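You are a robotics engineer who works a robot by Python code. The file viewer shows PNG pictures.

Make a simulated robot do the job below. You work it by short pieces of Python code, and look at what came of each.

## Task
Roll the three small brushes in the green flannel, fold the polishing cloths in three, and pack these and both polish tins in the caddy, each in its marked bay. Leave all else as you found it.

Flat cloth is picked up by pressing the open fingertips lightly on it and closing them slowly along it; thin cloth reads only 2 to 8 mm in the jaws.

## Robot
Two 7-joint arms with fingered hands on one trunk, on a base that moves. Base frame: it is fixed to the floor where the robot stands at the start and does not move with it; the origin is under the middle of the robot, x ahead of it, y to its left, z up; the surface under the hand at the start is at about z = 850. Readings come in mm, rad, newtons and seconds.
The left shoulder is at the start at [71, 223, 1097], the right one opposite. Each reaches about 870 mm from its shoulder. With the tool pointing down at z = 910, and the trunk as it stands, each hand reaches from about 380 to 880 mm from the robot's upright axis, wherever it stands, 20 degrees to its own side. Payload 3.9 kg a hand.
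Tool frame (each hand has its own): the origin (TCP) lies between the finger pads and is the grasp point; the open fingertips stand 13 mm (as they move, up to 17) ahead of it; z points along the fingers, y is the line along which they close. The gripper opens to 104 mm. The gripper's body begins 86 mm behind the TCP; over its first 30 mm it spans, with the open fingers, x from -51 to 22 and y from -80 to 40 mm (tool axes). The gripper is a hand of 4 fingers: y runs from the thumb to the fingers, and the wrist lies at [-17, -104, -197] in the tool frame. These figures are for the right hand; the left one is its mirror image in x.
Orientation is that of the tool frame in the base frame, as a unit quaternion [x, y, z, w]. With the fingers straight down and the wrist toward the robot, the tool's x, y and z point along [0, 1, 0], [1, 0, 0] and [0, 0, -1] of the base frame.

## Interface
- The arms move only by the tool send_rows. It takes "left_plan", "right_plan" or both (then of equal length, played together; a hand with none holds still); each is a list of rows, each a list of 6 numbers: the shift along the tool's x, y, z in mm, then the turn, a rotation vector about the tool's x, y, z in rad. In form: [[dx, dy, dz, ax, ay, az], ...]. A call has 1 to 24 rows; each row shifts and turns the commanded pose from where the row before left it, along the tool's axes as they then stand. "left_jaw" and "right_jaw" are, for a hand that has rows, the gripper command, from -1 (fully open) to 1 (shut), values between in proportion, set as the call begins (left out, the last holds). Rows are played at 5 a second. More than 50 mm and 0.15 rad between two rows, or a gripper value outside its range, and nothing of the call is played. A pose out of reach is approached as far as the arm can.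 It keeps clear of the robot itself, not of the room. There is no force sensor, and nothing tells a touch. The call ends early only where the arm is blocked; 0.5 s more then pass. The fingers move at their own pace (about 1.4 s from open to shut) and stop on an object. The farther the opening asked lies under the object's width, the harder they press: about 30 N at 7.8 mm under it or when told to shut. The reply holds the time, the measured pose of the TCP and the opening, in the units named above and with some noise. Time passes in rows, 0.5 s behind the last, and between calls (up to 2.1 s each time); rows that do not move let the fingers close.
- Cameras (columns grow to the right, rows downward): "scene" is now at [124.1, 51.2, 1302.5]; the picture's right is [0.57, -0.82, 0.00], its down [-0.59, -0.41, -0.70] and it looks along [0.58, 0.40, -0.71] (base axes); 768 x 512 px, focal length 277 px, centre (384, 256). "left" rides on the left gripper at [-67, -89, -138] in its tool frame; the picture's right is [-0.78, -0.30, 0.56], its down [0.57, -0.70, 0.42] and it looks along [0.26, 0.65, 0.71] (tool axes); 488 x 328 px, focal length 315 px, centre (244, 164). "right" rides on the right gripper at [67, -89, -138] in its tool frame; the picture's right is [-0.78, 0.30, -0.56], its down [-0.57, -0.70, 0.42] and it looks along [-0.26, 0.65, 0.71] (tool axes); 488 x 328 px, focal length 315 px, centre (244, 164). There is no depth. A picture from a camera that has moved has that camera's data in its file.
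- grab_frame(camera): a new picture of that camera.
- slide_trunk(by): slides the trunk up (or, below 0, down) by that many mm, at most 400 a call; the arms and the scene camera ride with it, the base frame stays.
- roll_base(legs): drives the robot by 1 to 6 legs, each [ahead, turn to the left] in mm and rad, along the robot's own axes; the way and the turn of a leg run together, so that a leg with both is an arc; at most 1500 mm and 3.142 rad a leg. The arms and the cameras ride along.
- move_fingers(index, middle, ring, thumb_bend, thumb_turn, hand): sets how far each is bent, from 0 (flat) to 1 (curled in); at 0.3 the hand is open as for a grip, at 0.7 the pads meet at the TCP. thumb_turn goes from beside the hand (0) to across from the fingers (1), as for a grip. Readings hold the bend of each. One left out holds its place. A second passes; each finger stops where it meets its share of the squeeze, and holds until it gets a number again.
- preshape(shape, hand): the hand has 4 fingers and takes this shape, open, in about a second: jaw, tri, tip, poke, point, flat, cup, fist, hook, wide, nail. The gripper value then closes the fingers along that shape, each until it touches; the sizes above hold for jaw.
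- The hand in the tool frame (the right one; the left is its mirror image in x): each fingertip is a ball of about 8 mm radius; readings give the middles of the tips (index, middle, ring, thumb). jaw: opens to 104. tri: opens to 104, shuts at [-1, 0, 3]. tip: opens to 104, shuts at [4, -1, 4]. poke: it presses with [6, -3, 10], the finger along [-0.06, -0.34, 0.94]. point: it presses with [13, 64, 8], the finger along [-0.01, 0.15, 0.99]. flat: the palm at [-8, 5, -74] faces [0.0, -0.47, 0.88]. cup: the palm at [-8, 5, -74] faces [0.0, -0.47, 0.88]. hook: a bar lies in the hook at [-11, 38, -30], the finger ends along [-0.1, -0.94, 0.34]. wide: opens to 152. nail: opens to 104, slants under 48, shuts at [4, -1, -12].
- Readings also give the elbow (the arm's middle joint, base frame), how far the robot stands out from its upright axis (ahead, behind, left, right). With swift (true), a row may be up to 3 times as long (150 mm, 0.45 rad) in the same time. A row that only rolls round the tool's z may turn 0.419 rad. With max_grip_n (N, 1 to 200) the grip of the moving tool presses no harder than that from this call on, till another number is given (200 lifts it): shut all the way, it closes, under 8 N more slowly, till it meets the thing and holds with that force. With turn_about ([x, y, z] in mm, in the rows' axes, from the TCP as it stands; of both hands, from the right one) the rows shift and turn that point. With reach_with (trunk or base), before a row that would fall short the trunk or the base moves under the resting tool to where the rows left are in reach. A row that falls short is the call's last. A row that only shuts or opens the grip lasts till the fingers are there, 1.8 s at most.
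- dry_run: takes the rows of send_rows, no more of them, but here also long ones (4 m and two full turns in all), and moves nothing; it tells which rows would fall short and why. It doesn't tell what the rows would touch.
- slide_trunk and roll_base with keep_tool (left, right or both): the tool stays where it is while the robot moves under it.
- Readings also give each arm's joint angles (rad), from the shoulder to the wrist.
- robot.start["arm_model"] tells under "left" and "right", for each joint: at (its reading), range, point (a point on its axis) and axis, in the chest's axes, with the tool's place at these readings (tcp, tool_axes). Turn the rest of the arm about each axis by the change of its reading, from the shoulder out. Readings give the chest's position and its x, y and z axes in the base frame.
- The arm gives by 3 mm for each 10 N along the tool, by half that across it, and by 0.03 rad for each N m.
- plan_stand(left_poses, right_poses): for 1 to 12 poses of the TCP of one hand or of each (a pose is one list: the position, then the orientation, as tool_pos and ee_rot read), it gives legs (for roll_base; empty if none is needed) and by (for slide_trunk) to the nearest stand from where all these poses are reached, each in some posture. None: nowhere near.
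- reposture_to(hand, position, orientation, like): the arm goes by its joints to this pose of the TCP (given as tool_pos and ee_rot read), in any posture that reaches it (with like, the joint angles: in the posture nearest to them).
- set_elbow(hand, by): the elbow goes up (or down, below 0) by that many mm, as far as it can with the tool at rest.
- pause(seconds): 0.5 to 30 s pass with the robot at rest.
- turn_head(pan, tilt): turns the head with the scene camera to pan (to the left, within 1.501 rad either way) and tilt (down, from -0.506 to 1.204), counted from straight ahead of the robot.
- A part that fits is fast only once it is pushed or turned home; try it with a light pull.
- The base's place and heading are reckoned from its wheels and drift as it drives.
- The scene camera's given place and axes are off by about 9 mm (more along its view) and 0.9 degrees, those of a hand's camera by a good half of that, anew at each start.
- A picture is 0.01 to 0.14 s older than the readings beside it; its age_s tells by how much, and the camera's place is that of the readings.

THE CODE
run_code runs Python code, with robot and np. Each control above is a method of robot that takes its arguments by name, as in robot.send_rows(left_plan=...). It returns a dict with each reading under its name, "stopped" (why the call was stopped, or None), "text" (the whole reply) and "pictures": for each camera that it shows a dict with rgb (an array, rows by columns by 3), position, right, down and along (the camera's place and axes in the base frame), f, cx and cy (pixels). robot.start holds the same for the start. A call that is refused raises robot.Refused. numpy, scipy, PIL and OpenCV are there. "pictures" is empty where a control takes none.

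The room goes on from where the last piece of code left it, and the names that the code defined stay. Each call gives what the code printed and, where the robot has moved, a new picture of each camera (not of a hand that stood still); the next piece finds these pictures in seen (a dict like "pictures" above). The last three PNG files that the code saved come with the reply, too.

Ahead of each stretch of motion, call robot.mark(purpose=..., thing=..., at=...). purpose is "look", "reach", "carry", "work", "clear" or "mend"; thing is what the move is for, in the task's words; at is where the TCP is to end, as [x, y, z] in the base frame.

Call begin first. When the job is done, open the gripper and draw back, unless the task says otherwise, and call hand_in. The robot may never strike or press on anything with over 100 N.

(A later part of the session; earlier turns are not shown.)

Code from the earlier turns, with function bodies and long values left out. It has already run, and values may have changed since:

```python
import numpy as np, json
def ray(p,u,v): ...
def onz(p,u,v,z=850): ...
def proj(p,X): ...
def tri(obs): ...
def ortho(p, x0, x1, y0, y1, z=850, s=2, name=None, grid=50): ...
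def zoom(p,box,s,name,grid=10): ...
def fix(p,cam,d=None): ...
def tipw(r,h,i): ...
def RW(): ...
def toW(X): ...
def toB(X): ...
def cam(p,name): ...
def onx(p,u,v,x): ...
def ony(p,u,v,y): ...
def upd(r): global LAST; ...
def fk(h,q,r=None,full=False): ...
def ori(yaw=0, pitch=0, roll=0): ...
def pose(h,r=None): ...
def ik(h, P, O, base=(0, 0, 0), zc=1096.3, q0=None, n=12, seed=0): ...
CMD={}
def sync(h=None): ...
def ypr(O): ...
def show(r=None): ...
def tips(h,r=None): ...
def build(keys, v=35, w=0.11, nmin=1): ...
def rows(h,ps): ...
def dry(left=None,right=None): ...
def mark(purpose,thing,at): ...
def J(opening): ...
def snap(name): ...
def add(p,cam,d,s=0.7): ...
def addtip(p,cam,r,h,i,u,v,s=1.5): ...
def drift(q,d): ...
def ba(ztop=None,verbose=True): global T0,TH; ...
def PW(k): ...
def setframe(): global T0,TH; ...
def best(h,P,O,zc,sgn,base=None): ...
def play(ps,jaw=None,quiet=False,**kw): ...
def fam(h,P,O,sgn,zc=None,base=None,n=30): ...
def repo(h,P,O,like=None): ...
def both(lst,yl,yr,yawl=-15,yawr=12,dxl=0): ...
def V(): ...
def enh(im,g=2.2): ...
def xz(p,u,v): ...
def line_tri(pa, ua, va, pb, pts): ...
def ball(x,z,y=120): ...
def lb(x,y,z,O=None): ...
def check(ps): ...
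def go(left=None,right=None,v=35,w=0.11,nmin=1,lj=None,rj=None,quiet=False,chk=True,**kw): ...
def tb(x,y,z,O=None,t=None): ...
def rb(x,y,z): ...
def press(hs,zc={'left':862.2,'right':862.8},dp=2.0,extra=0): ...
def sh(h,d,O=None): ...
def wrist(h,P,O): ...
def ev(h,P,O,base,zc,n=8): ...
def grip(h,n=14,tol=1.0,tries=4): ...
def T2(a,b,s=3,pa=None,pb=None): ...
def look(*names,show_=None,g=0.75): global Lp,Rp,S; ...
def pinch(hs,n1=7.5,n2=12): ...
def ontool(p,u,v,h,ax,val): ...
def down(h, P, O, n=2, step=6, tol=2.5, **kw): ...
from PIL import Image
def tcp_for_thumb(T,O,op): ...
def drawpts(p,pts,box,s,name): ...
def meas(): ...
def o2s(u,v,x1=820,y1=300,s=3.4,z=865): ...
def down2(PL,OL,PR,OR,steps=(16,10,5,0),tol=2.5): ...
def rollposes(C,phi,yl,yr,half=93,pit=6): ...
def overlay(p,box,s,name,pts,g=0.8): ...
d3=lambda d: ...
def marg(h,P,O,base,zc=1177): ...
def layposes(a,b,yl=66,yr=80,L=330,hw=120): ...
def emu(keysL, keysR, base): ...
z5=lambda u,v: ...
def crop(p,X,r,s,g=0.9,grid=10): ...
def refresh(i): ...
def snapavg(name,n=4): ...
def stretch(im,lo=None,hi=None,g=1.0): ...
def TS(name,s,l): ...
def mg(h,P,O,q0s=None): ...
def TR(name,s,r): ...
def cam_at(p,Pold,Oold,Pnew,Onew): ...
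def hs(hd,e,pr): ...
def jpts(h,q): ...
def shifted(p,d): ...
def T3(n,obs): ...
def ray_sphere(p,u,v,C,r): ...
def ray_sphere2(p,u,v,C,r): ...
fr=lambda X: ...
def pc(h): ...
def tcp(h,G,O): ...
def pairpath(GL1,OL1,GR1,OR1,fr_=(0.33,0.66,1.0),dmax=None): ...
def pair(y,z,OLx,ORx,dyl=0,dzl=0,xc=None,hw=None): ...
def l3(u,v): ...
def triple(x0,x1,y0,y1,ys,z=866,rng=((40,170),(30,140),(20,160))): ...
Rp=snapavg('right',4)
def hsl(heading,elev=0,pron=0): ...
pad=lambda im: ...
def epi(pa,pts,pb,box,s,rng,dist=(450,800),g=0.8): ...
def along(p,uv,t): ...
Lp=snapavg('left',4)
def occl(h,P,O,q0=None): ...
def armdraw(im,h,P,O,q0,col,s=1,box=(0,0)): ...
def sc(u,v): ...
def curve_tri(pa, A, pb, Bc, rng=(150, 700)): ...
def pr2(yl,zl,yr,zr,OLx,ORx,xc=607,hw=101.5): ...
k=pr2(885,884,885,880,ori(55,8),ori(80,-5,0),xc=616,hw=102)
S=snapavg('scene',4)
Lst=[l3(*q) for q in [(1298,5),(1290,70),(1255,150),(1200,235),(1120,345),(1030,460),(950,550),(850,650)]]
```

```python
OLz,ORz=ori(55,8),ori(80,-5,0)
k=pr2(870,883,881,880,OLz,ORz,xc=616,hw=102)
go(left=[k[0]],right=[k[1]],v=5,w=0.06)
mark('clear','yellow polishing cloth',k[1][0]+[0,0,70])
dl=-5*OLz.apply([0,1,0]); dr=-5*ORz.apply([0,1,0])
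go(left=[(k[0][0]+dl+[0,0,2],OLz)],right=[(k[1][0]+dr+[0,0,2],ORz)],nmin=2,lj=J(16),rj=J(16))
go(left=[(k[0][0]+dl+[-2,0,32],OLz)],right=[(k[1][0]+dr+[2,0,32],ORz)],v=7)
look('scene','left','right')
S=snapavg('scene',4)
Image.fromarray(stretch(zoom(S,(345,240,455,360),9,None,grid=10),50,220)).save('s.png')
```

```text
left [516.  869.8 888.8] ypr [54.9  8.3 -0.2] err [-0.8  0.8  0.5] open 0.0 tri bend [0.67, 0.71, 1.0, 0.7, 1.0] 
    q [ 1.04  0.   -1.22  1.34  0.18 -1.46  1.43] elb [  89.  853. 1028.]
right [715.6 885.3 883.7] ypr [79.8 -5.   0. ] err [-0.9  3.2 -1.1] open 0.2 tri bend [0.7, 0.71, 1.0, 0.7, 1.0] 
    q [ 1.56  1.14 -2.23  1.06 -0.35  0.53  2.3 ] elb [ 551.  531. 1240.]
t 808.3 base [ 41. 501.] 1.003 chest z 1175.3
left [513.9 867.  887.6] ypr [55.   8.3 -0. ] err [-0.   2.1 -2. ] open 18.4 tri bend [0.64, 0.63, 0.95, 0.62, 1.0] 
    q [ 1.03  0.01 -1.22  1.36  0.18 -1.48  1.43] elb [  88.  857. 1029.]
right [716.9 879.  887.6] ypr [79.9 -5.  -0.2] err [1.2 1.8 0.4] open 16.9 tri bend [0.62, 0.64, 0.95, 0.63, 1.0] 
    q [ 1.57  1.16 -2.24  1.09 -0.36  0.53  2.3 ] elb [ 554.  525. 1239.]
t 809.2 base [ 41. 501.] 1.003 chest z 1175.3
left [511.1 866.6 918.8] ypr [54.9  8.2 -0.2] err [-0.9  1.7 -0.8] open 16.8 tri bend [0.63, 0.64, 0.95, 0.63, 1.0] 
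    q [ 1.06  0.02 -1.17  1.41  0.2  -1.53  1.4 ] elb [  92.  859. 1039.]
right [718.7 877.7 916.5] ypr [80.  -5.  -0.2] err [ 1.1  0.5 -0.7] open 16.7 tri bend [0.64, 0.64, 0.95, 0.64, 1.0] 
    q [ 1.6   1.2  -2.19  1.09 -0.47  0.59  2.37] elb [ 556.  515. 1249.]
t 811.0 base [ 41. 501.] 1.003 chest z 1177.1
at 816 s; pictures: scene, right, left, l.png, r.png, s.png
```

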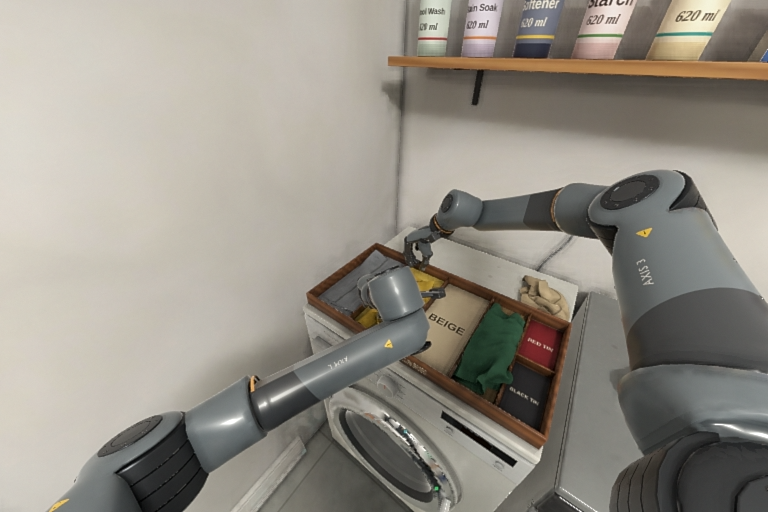

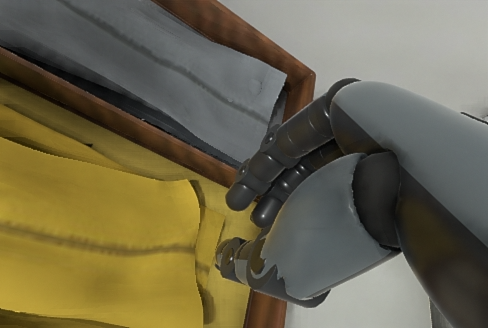

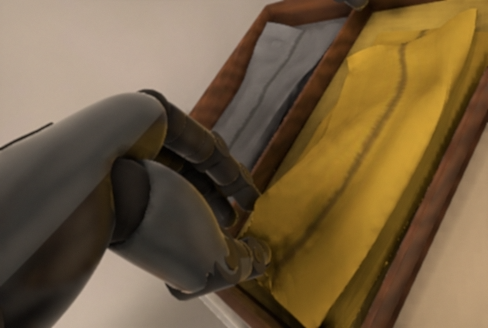

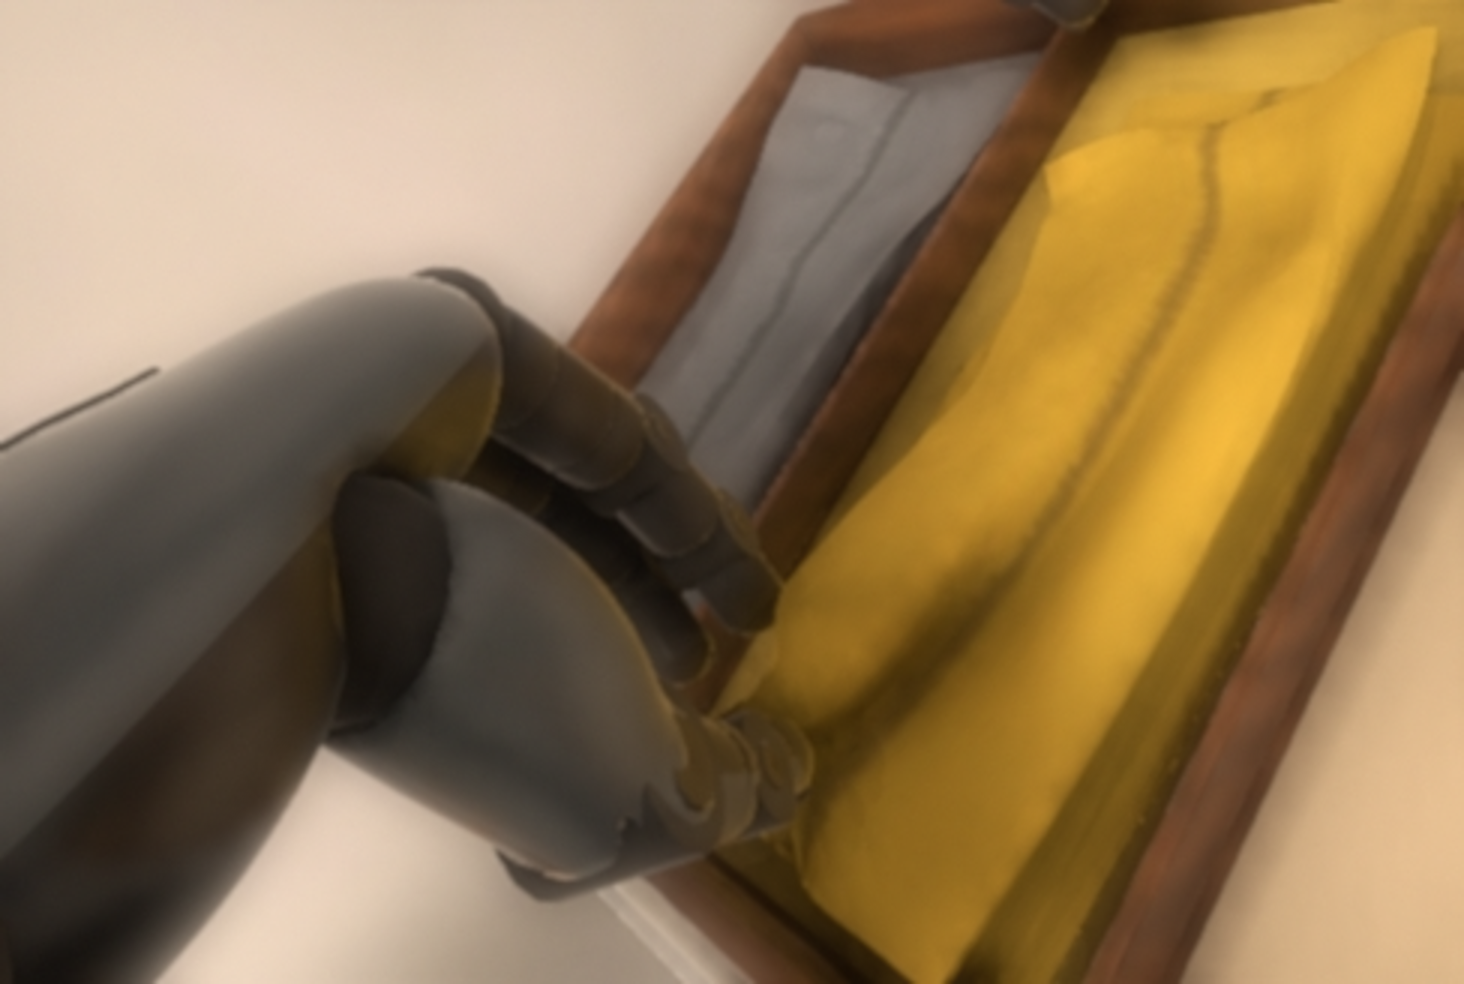

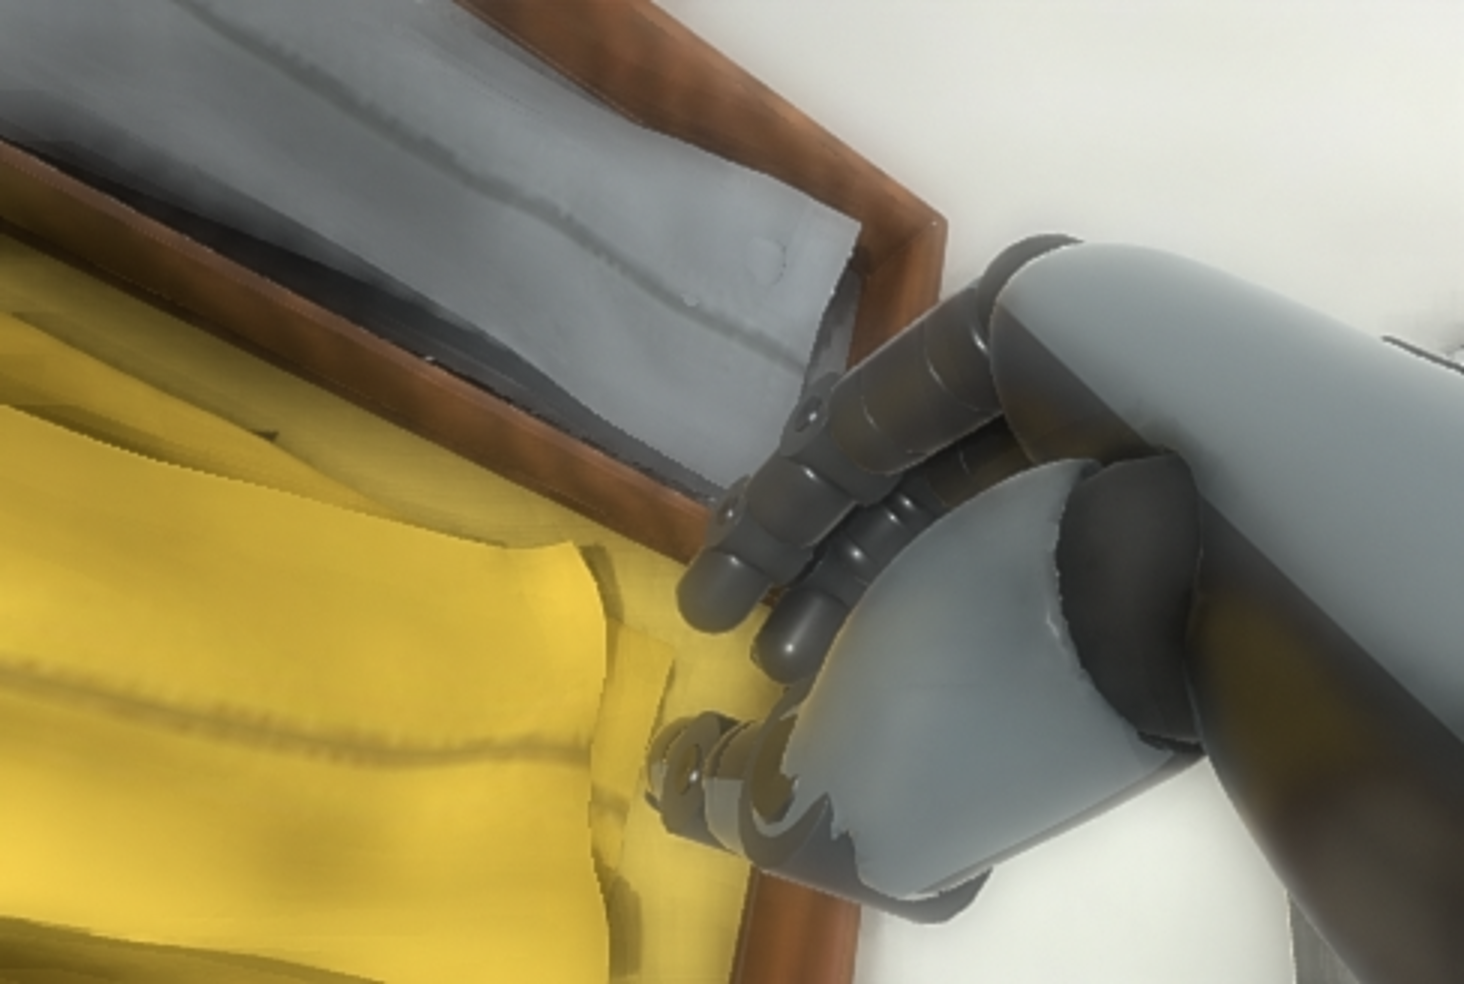

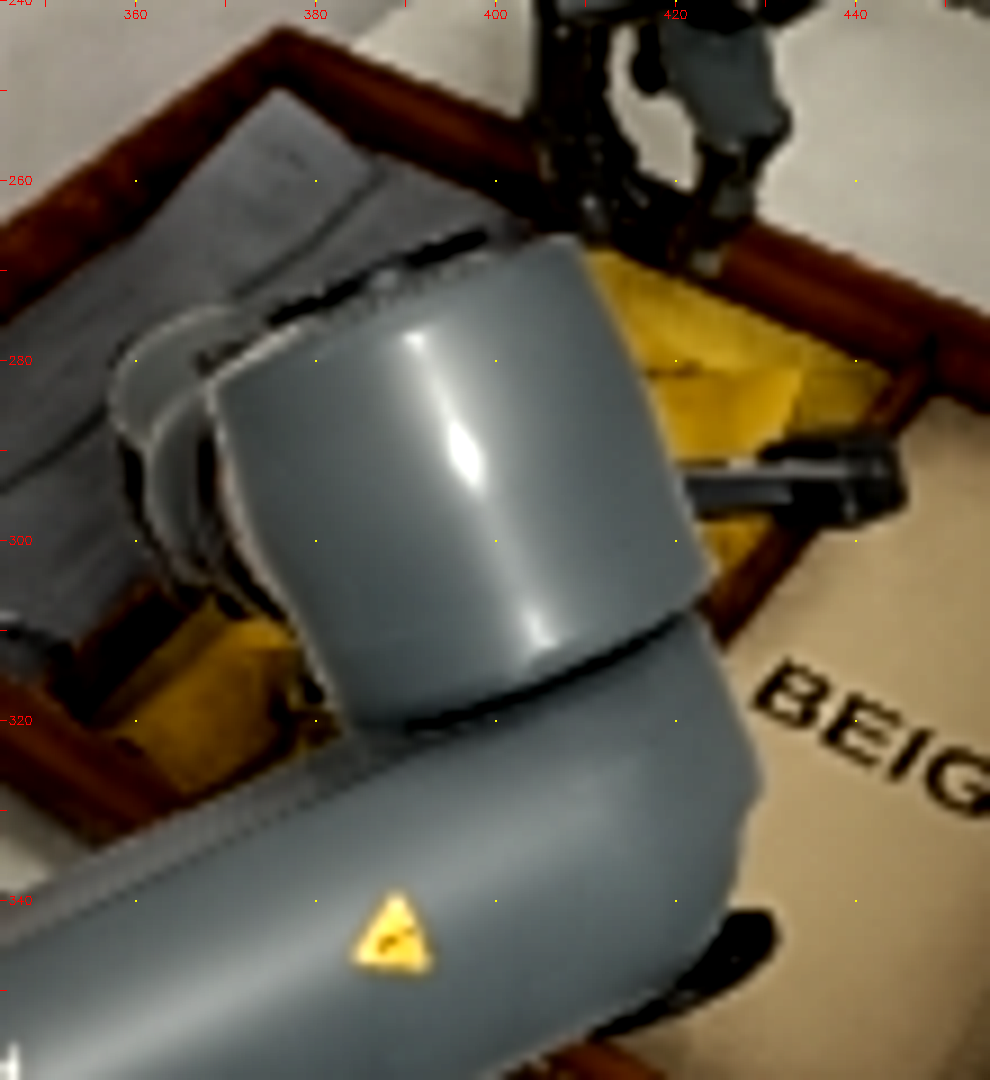

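```python
Lp=snapavg('left',6)
Image.fromarray(stretch(zoom(Lp,(200,170,320,328),6,None,grid=10),5,110)).save('a.png')
S=snapavg('scene',6)
Image.fromarray(stretch(zoom(S,(350,290,400,340),18,None,grid=10),20,170)).save('b.png')
print(tips('left').round(1),[np.round(proj(S,t),1) for t in tips('left')])
```

```text
[[526.9 875.8 916.2]
 [511.  885.8 917.5]
 [478.6 871.7 970.7]
 [501.6 853.3 913.6]] [array([379. , 305.3]), array([371.6, 307. ]), array([367.5, 301.4]), array([380.4, 316.7])]
at 816 s; pictures: a.png, b.png
```

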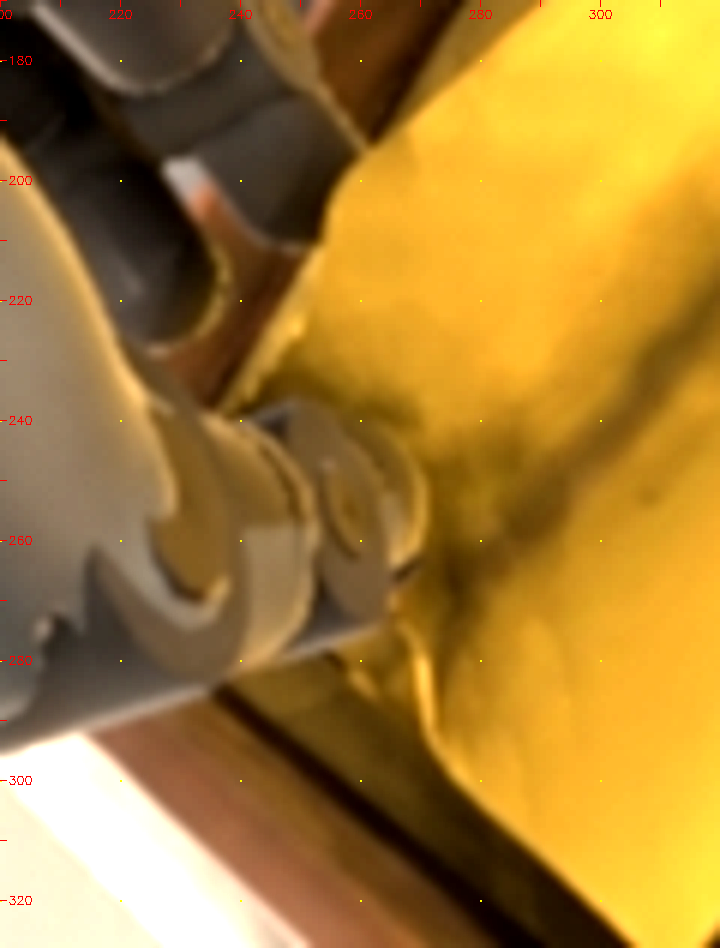

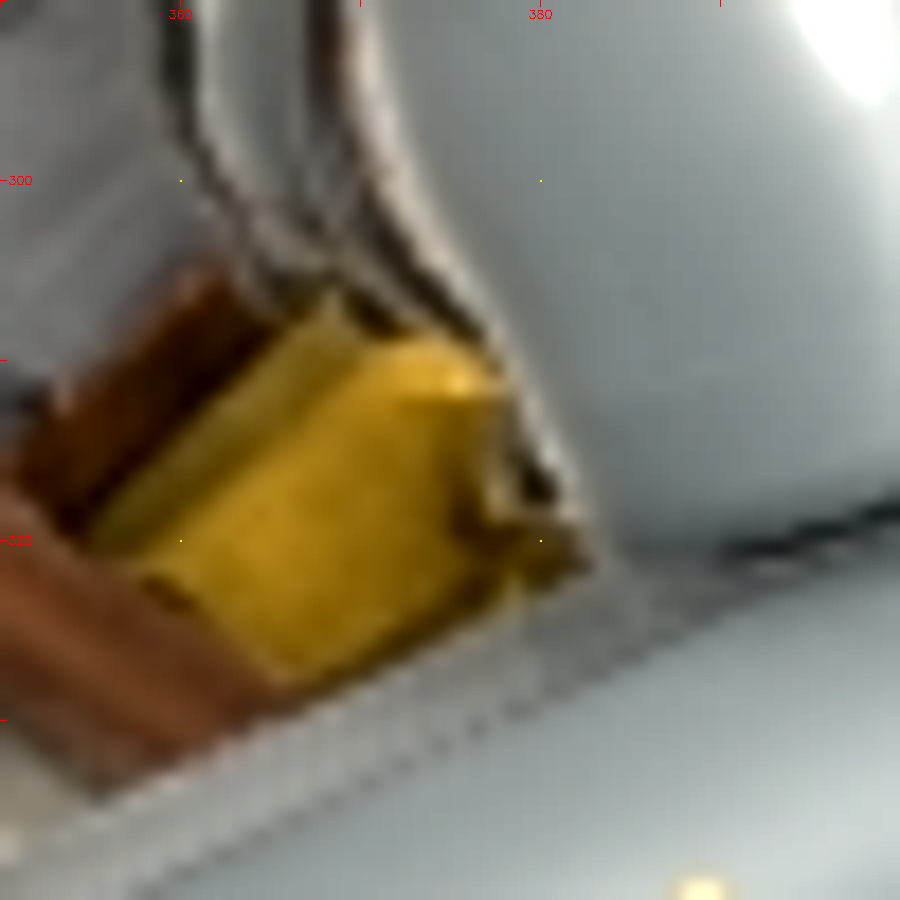

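```python
O=ori(55,-10); T=np.array([504,860,906.])
P=T-O.apply([0,-(8+35),2]); print(P)
dry(left=[(P,O)])
go(left=[(P,O)],v=8,w=0.08,nmin=4,lj=J(70))
look('scene','left','right')
S=snapavg('scene',4)
Image.fromarray(stretch(zoom(S,(345,240,455,360),9,None,grid=10),50,220)).save('s.png'); print(tips('left').round(1))
```

```text
[528.48828943 894.97290174 900.50274387]
every row is in reach
left [528.2 896.4 899.6] ypr [ 55.  -10.    0.3] err [-0.3  1.4 -0.9] open 71.9 tri bend [0.43, 0.43, 0.95, 0.42, 0.99] 
    q [ 1.24 -0.06 -1.09  1.05  0.63 -1.44  1.22] elb [ 125.  851. 1084.]
right [718.8 877.6 916.2] ypr [79.9 -5.  -0.1] err [ 1.1  0.4 -1. ] open 16.7 tri bend [0.64, 0.64, 0.95, 0.64, 1.0] 
    q [ 1.6   1.2  -2.19  1.09 -0.47  0.59  2.37] elb [ 556.  515. 1249.]
t 817.4 base [ 41. 501.] 1.003 chest z 1177.5
[[560.9 923.6 887.8]
 [542.5 935.6 887.8]
 [505.7 915.1 953.6]
 [503.  860.3 904.5]]
at 817 s; pictures: scene, left, l.png, r.png, s.png
```

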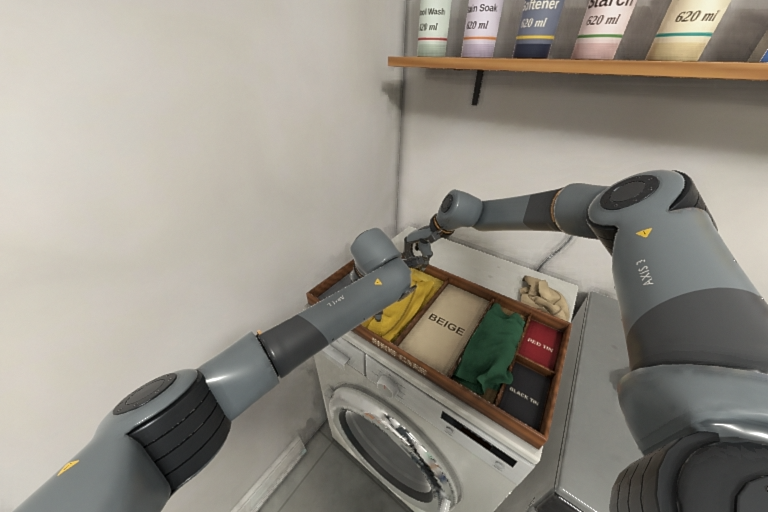

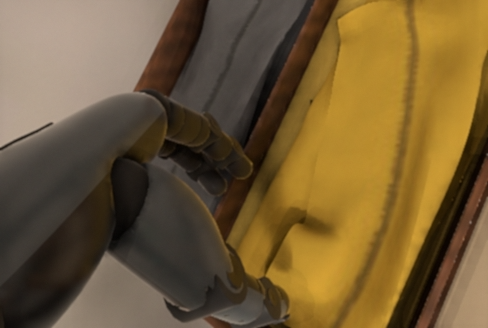

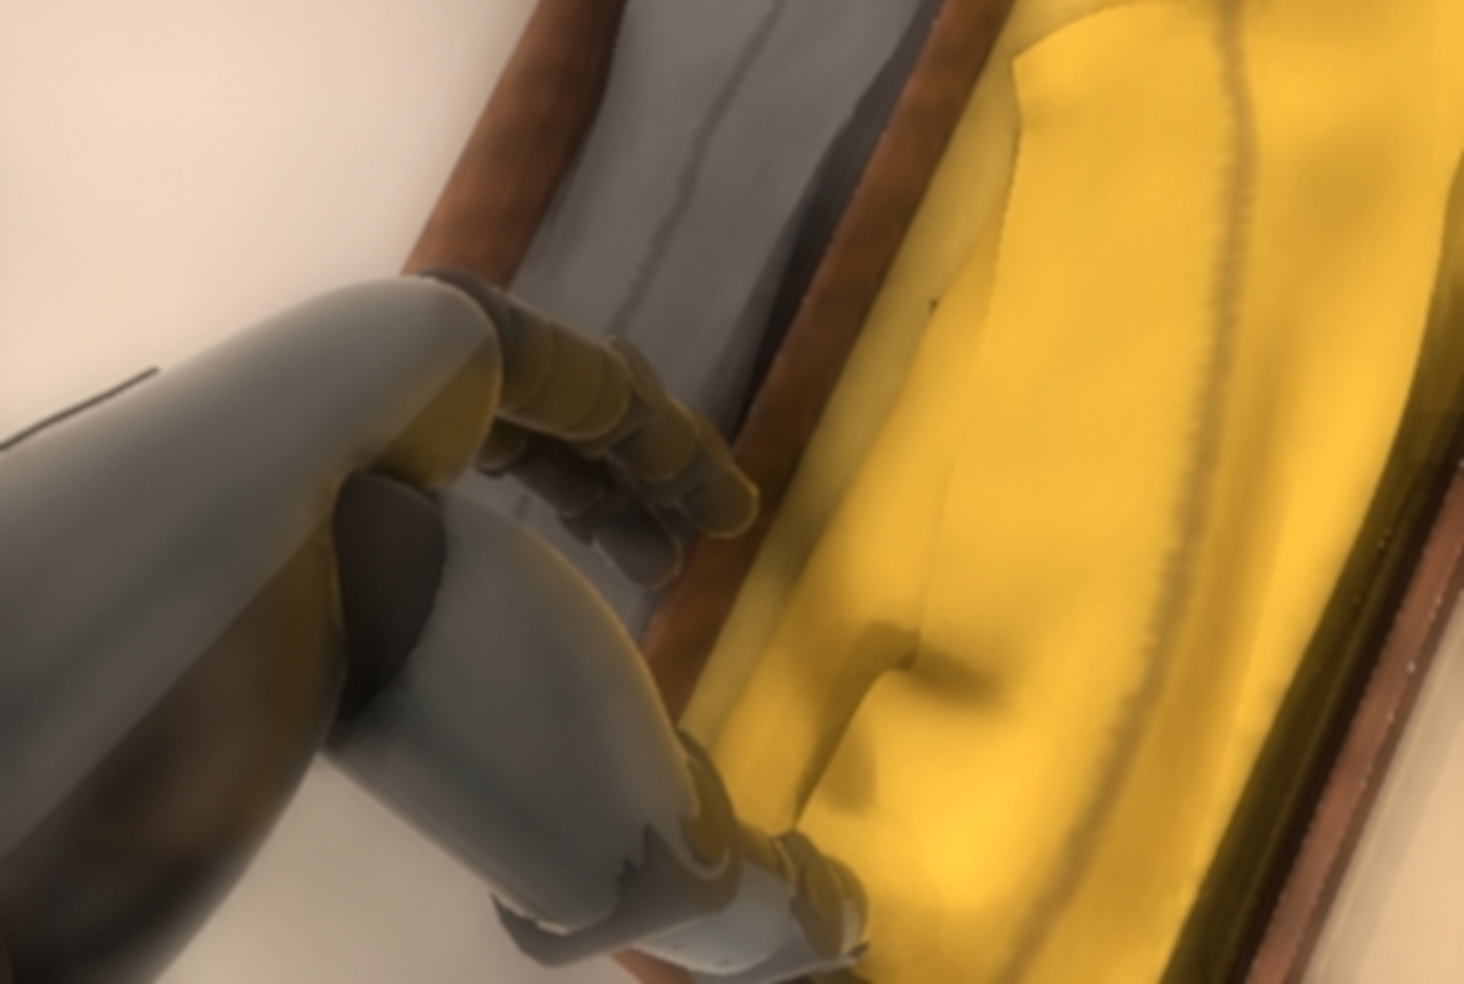

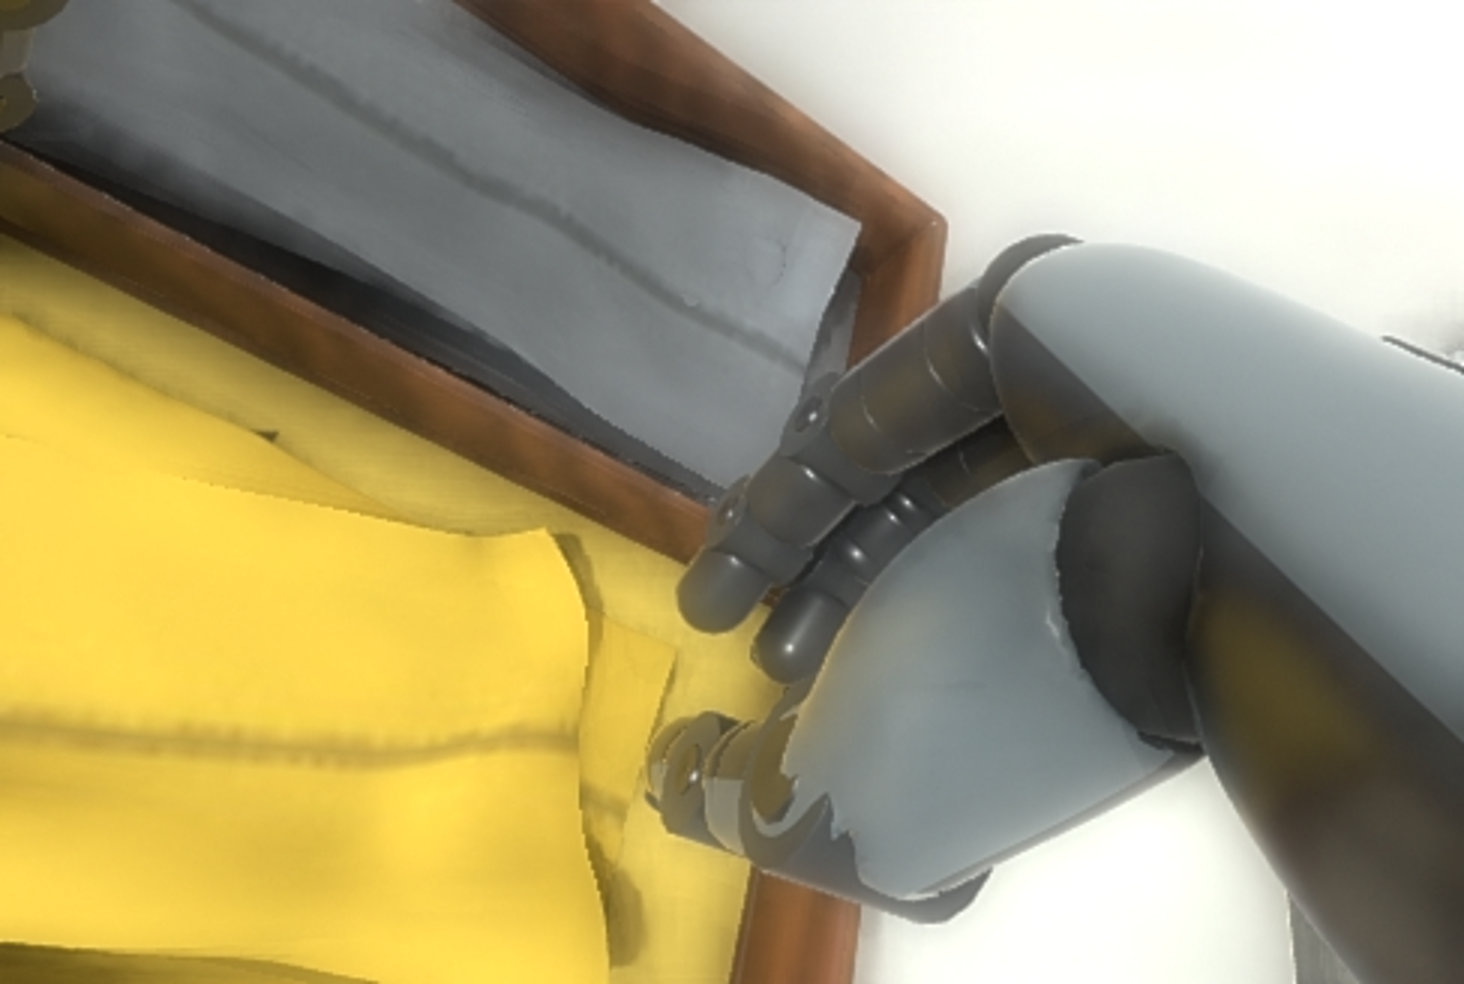

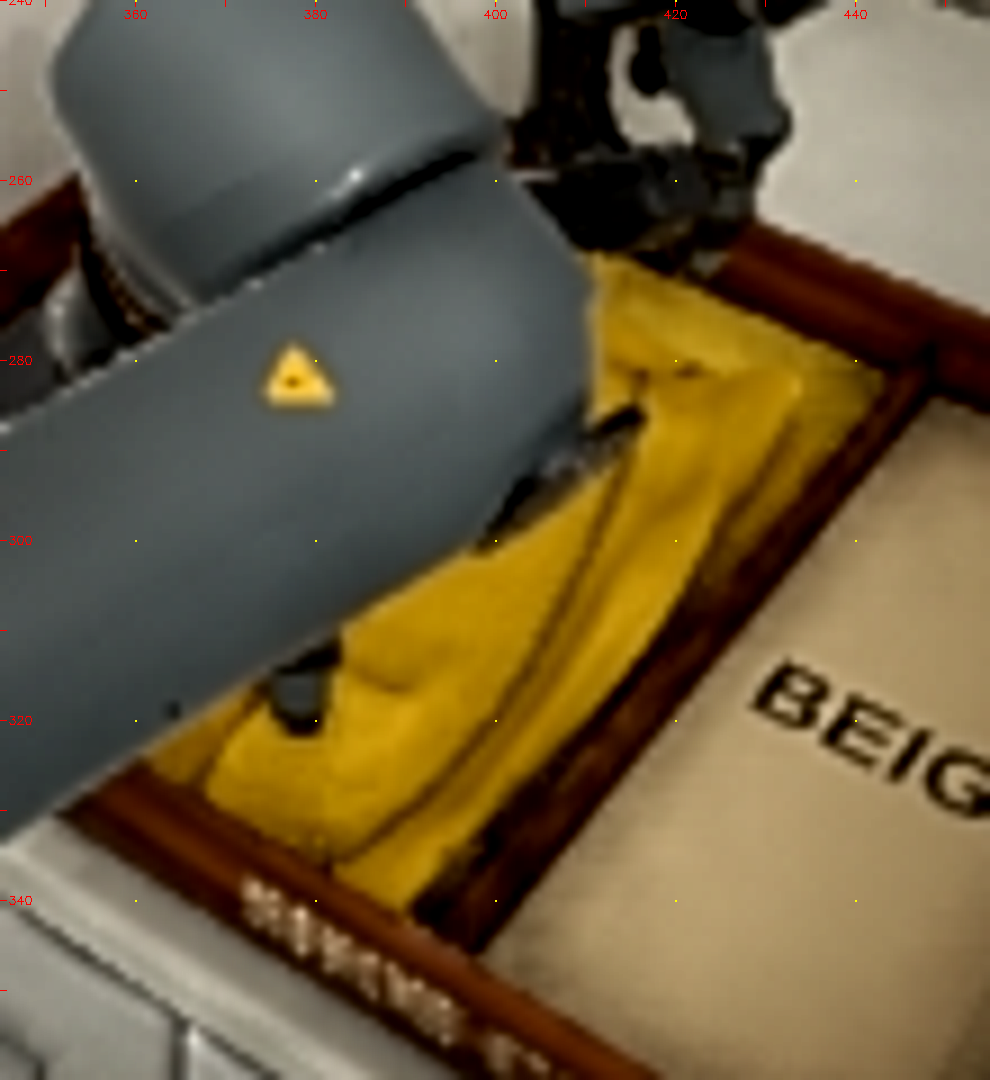

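```python
go(left=[(P+[-6,0,35],ori(50,-4)),((470,915,985),ori(25,18))],v=18,w=0.1,lj=J(10))
look('scene','left','right')
S=snapavg('scene',4)
triple(450,790,770,950,(810,860,910),z=865,rng=((60,210),(20,170),(30,190)))
```

```text
left [468.9 917.  985.9] ypr [24.8 18.3  0.2] err [-1.1  2.   0.9] open 7.3 tri bend [0.66, 0.66, 0.95, 0.67, 1.0] 
    q [ 1.01  0.47 -1.09  1.85  0.35 -1.12  0.99] elb [ -16.  938. 1059.]
right [718.8 877.6 916.1] ypr [80.  -5.  -0.1] err [ 1.1  0.4 -1.1] open 16.7 tri bend [0.64, 0.64, 0.95, 0.64, 1.0] 
    q [ 1.61  1.2  -2.19  1.09 -0.47  0.59  2.37] elb [ 556.  515. 1249.]
t 819.7 base [ 41. 501.] 1.003 chest z 1176.6
at 820 s; pictures: scene, left, l.png, r.png, o.png
```

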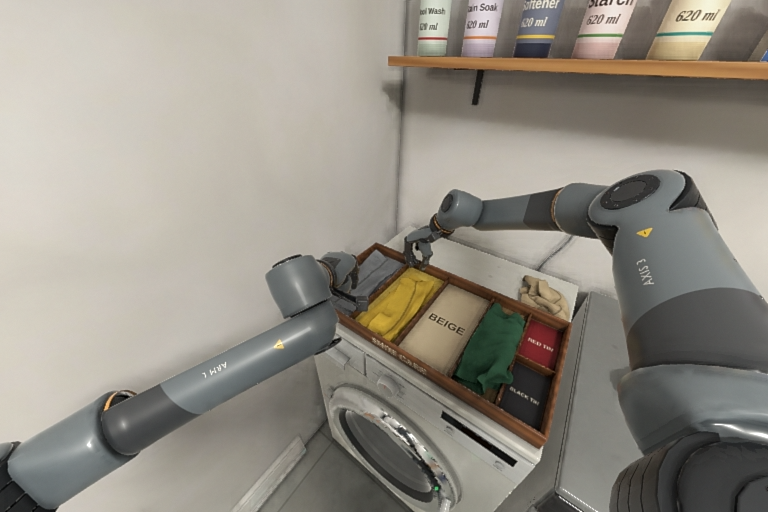

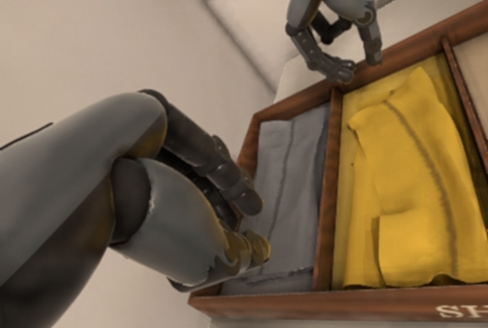

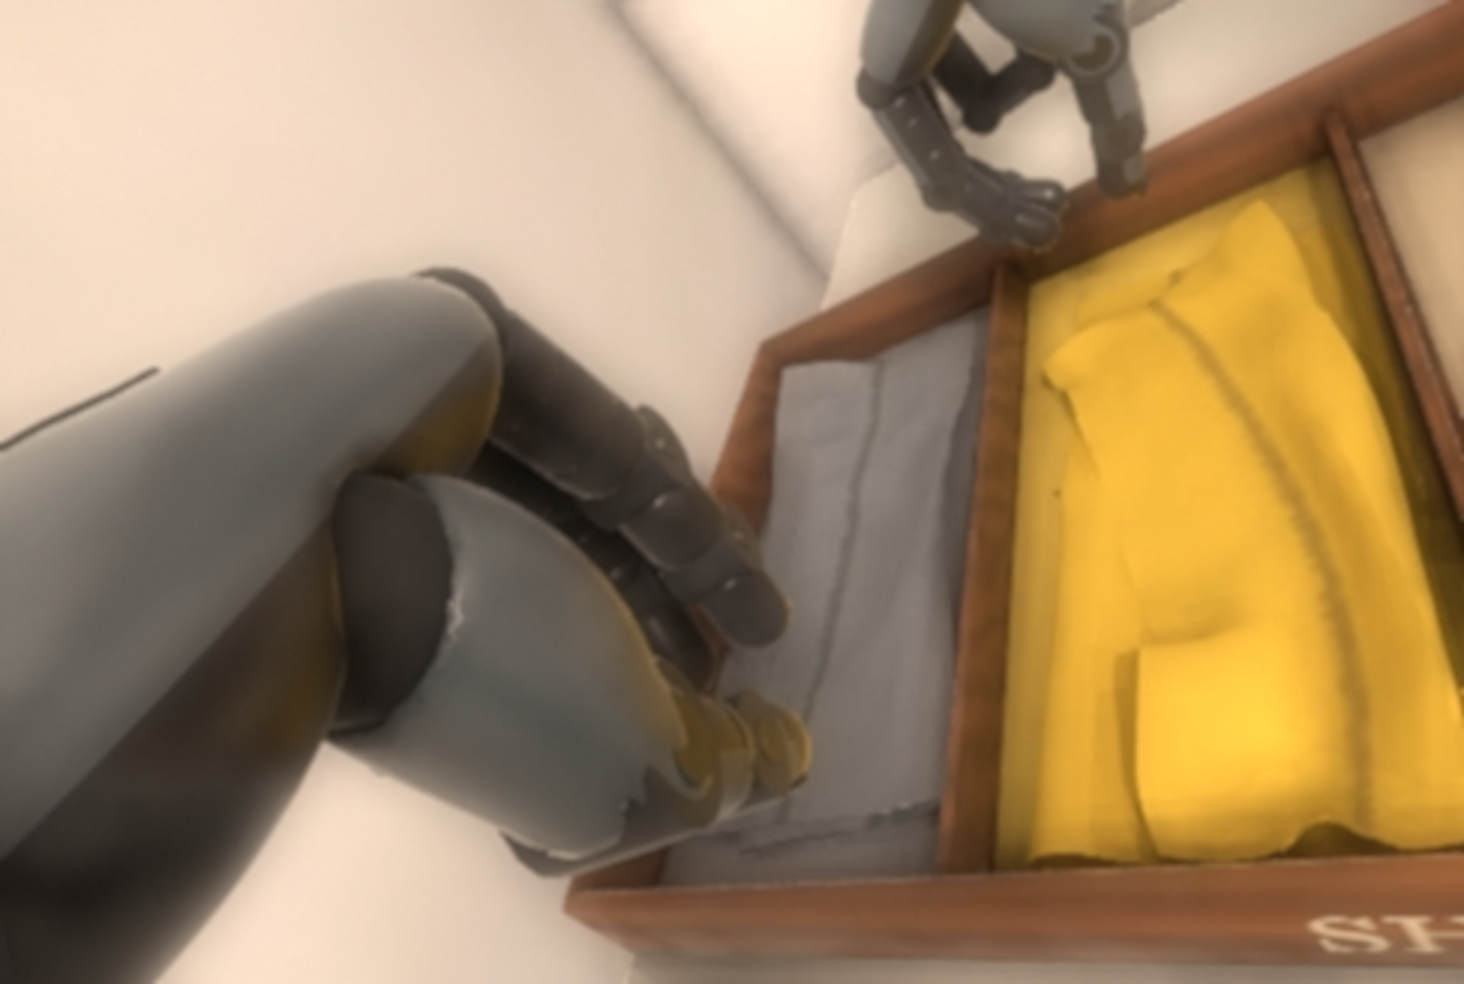

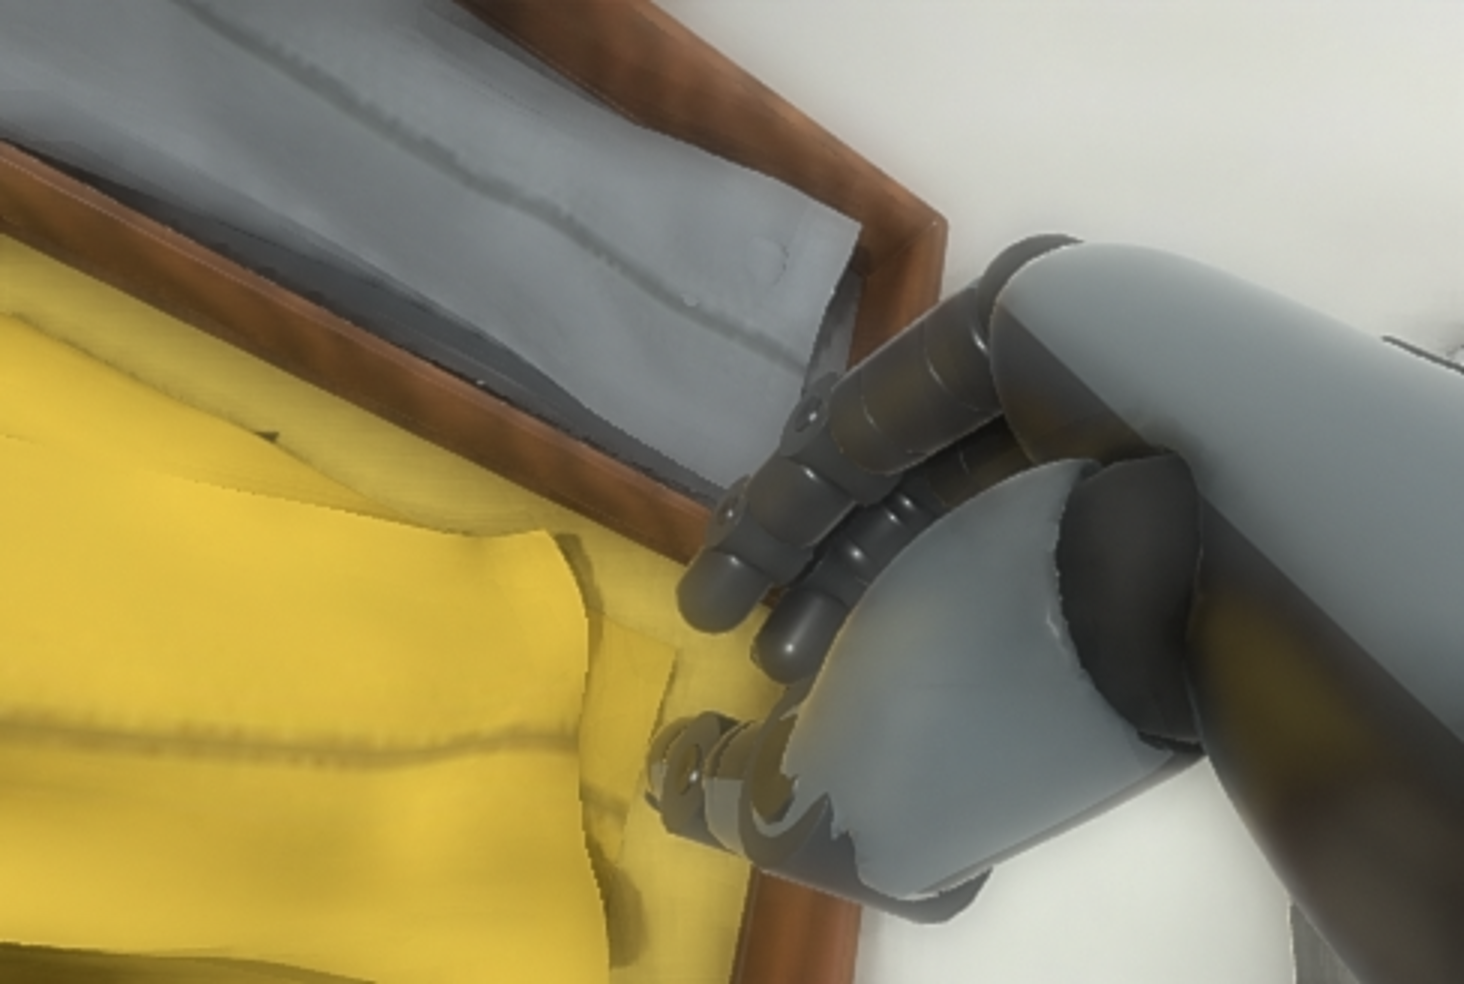

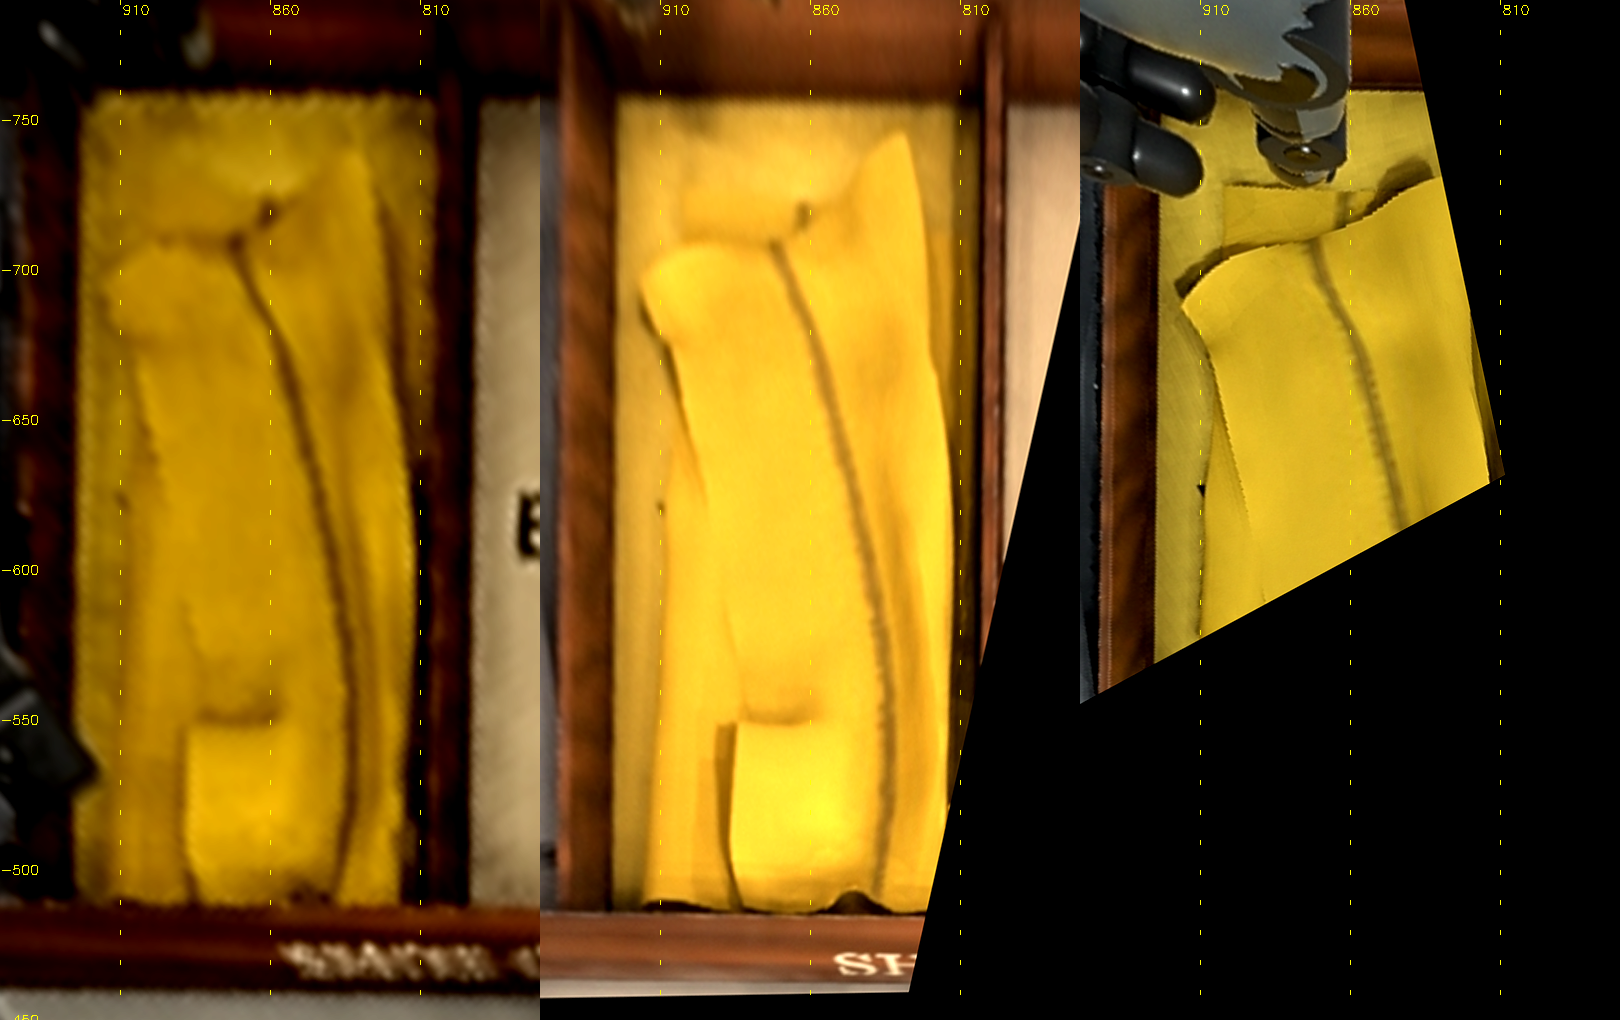

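```python
OL=ori(25,14); PL=tcp('left',(524,858,874),OL); print(PL)
mark('work','yellow polishing cloth',PL+[0,26,0])
dry(left=[(PL+[0,0,25],OL),(PL,OL),(PL+[0,26,0],OL)])
go(left=[(PL+[-8,0,40],OL),(PL+[0,0,12],OL)],v=18,w=0.08,lj=J(3))
e=pose('left')[0]-CMD['left'][0]; print(e)
go(left=[(PL-[0,e[1],0],OL),(PL+[0,24-e[1],0],OL)],v=5)
look('scene','left','right')
S=snapavg('scene',4)
triple(450,790,770,950,(810,860,910),z=865,rng=((60,210),(20,170),(30,190)))
```

```text
[526.27630801 856.85470402 878.00083978]
every row is in reach
left [526.2 859.2 889.1] ypr [24.9 14.3  0.3] err [-0.   2.4 -0.9] open 2.1 tri bend [0.68, 0.69, 0.95, 0.69, 1.0] 
    q [ 1.    0.2  -1.25  1.52  0.23 -1.04  1.09] elb [  44.  893. 1030.]
right [718.8 877.7 916.3] ypr [80.  -5.  -0.1] err [ 1.2  0.5 -0.9] open 16.7 tri bend [0.64, 0.64, 0.95, 0.64, 1.0] 
    q [ 1.61  1.2  -2.19  1.09 -0.47  0.59  2.37] elb [ 556.  515. 1249.]
t 821.8 base [ 41. 501.] 1.003 chest z 1176.6
[-0.0431012   2.38124445 -0.90083978]
left [526.8 881.4 876.8] ypr [24.9 14.3  0.3] err [ 0.5  2.9 -1.2] open 2.1 tri bend [0.68, 0.69, 0.95, 0.69, 1.0] 
    q [ 1.    0.22 -1.26  1.48  0.25 -0.98  1.08] elb [  42.  894. 1031.]
right [718.8 877.7 916.1] ypr [80.  -5.  -0.1] err [ 1.2  0.5 -1.1] open 16.7 tri bend [0.64, 0.64, 0.95, 0.64, 1.0] 
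    q [ 1.6   1.2  -2.19  1.09 -0.47  0.59  2.37] elb [ 556.  515. 1249.]
t 823.9 base [ 41. 501.] 1.003 chest z 1177.1
at 824 s; pictures: scene, left, l.png, r.png, o.png
```

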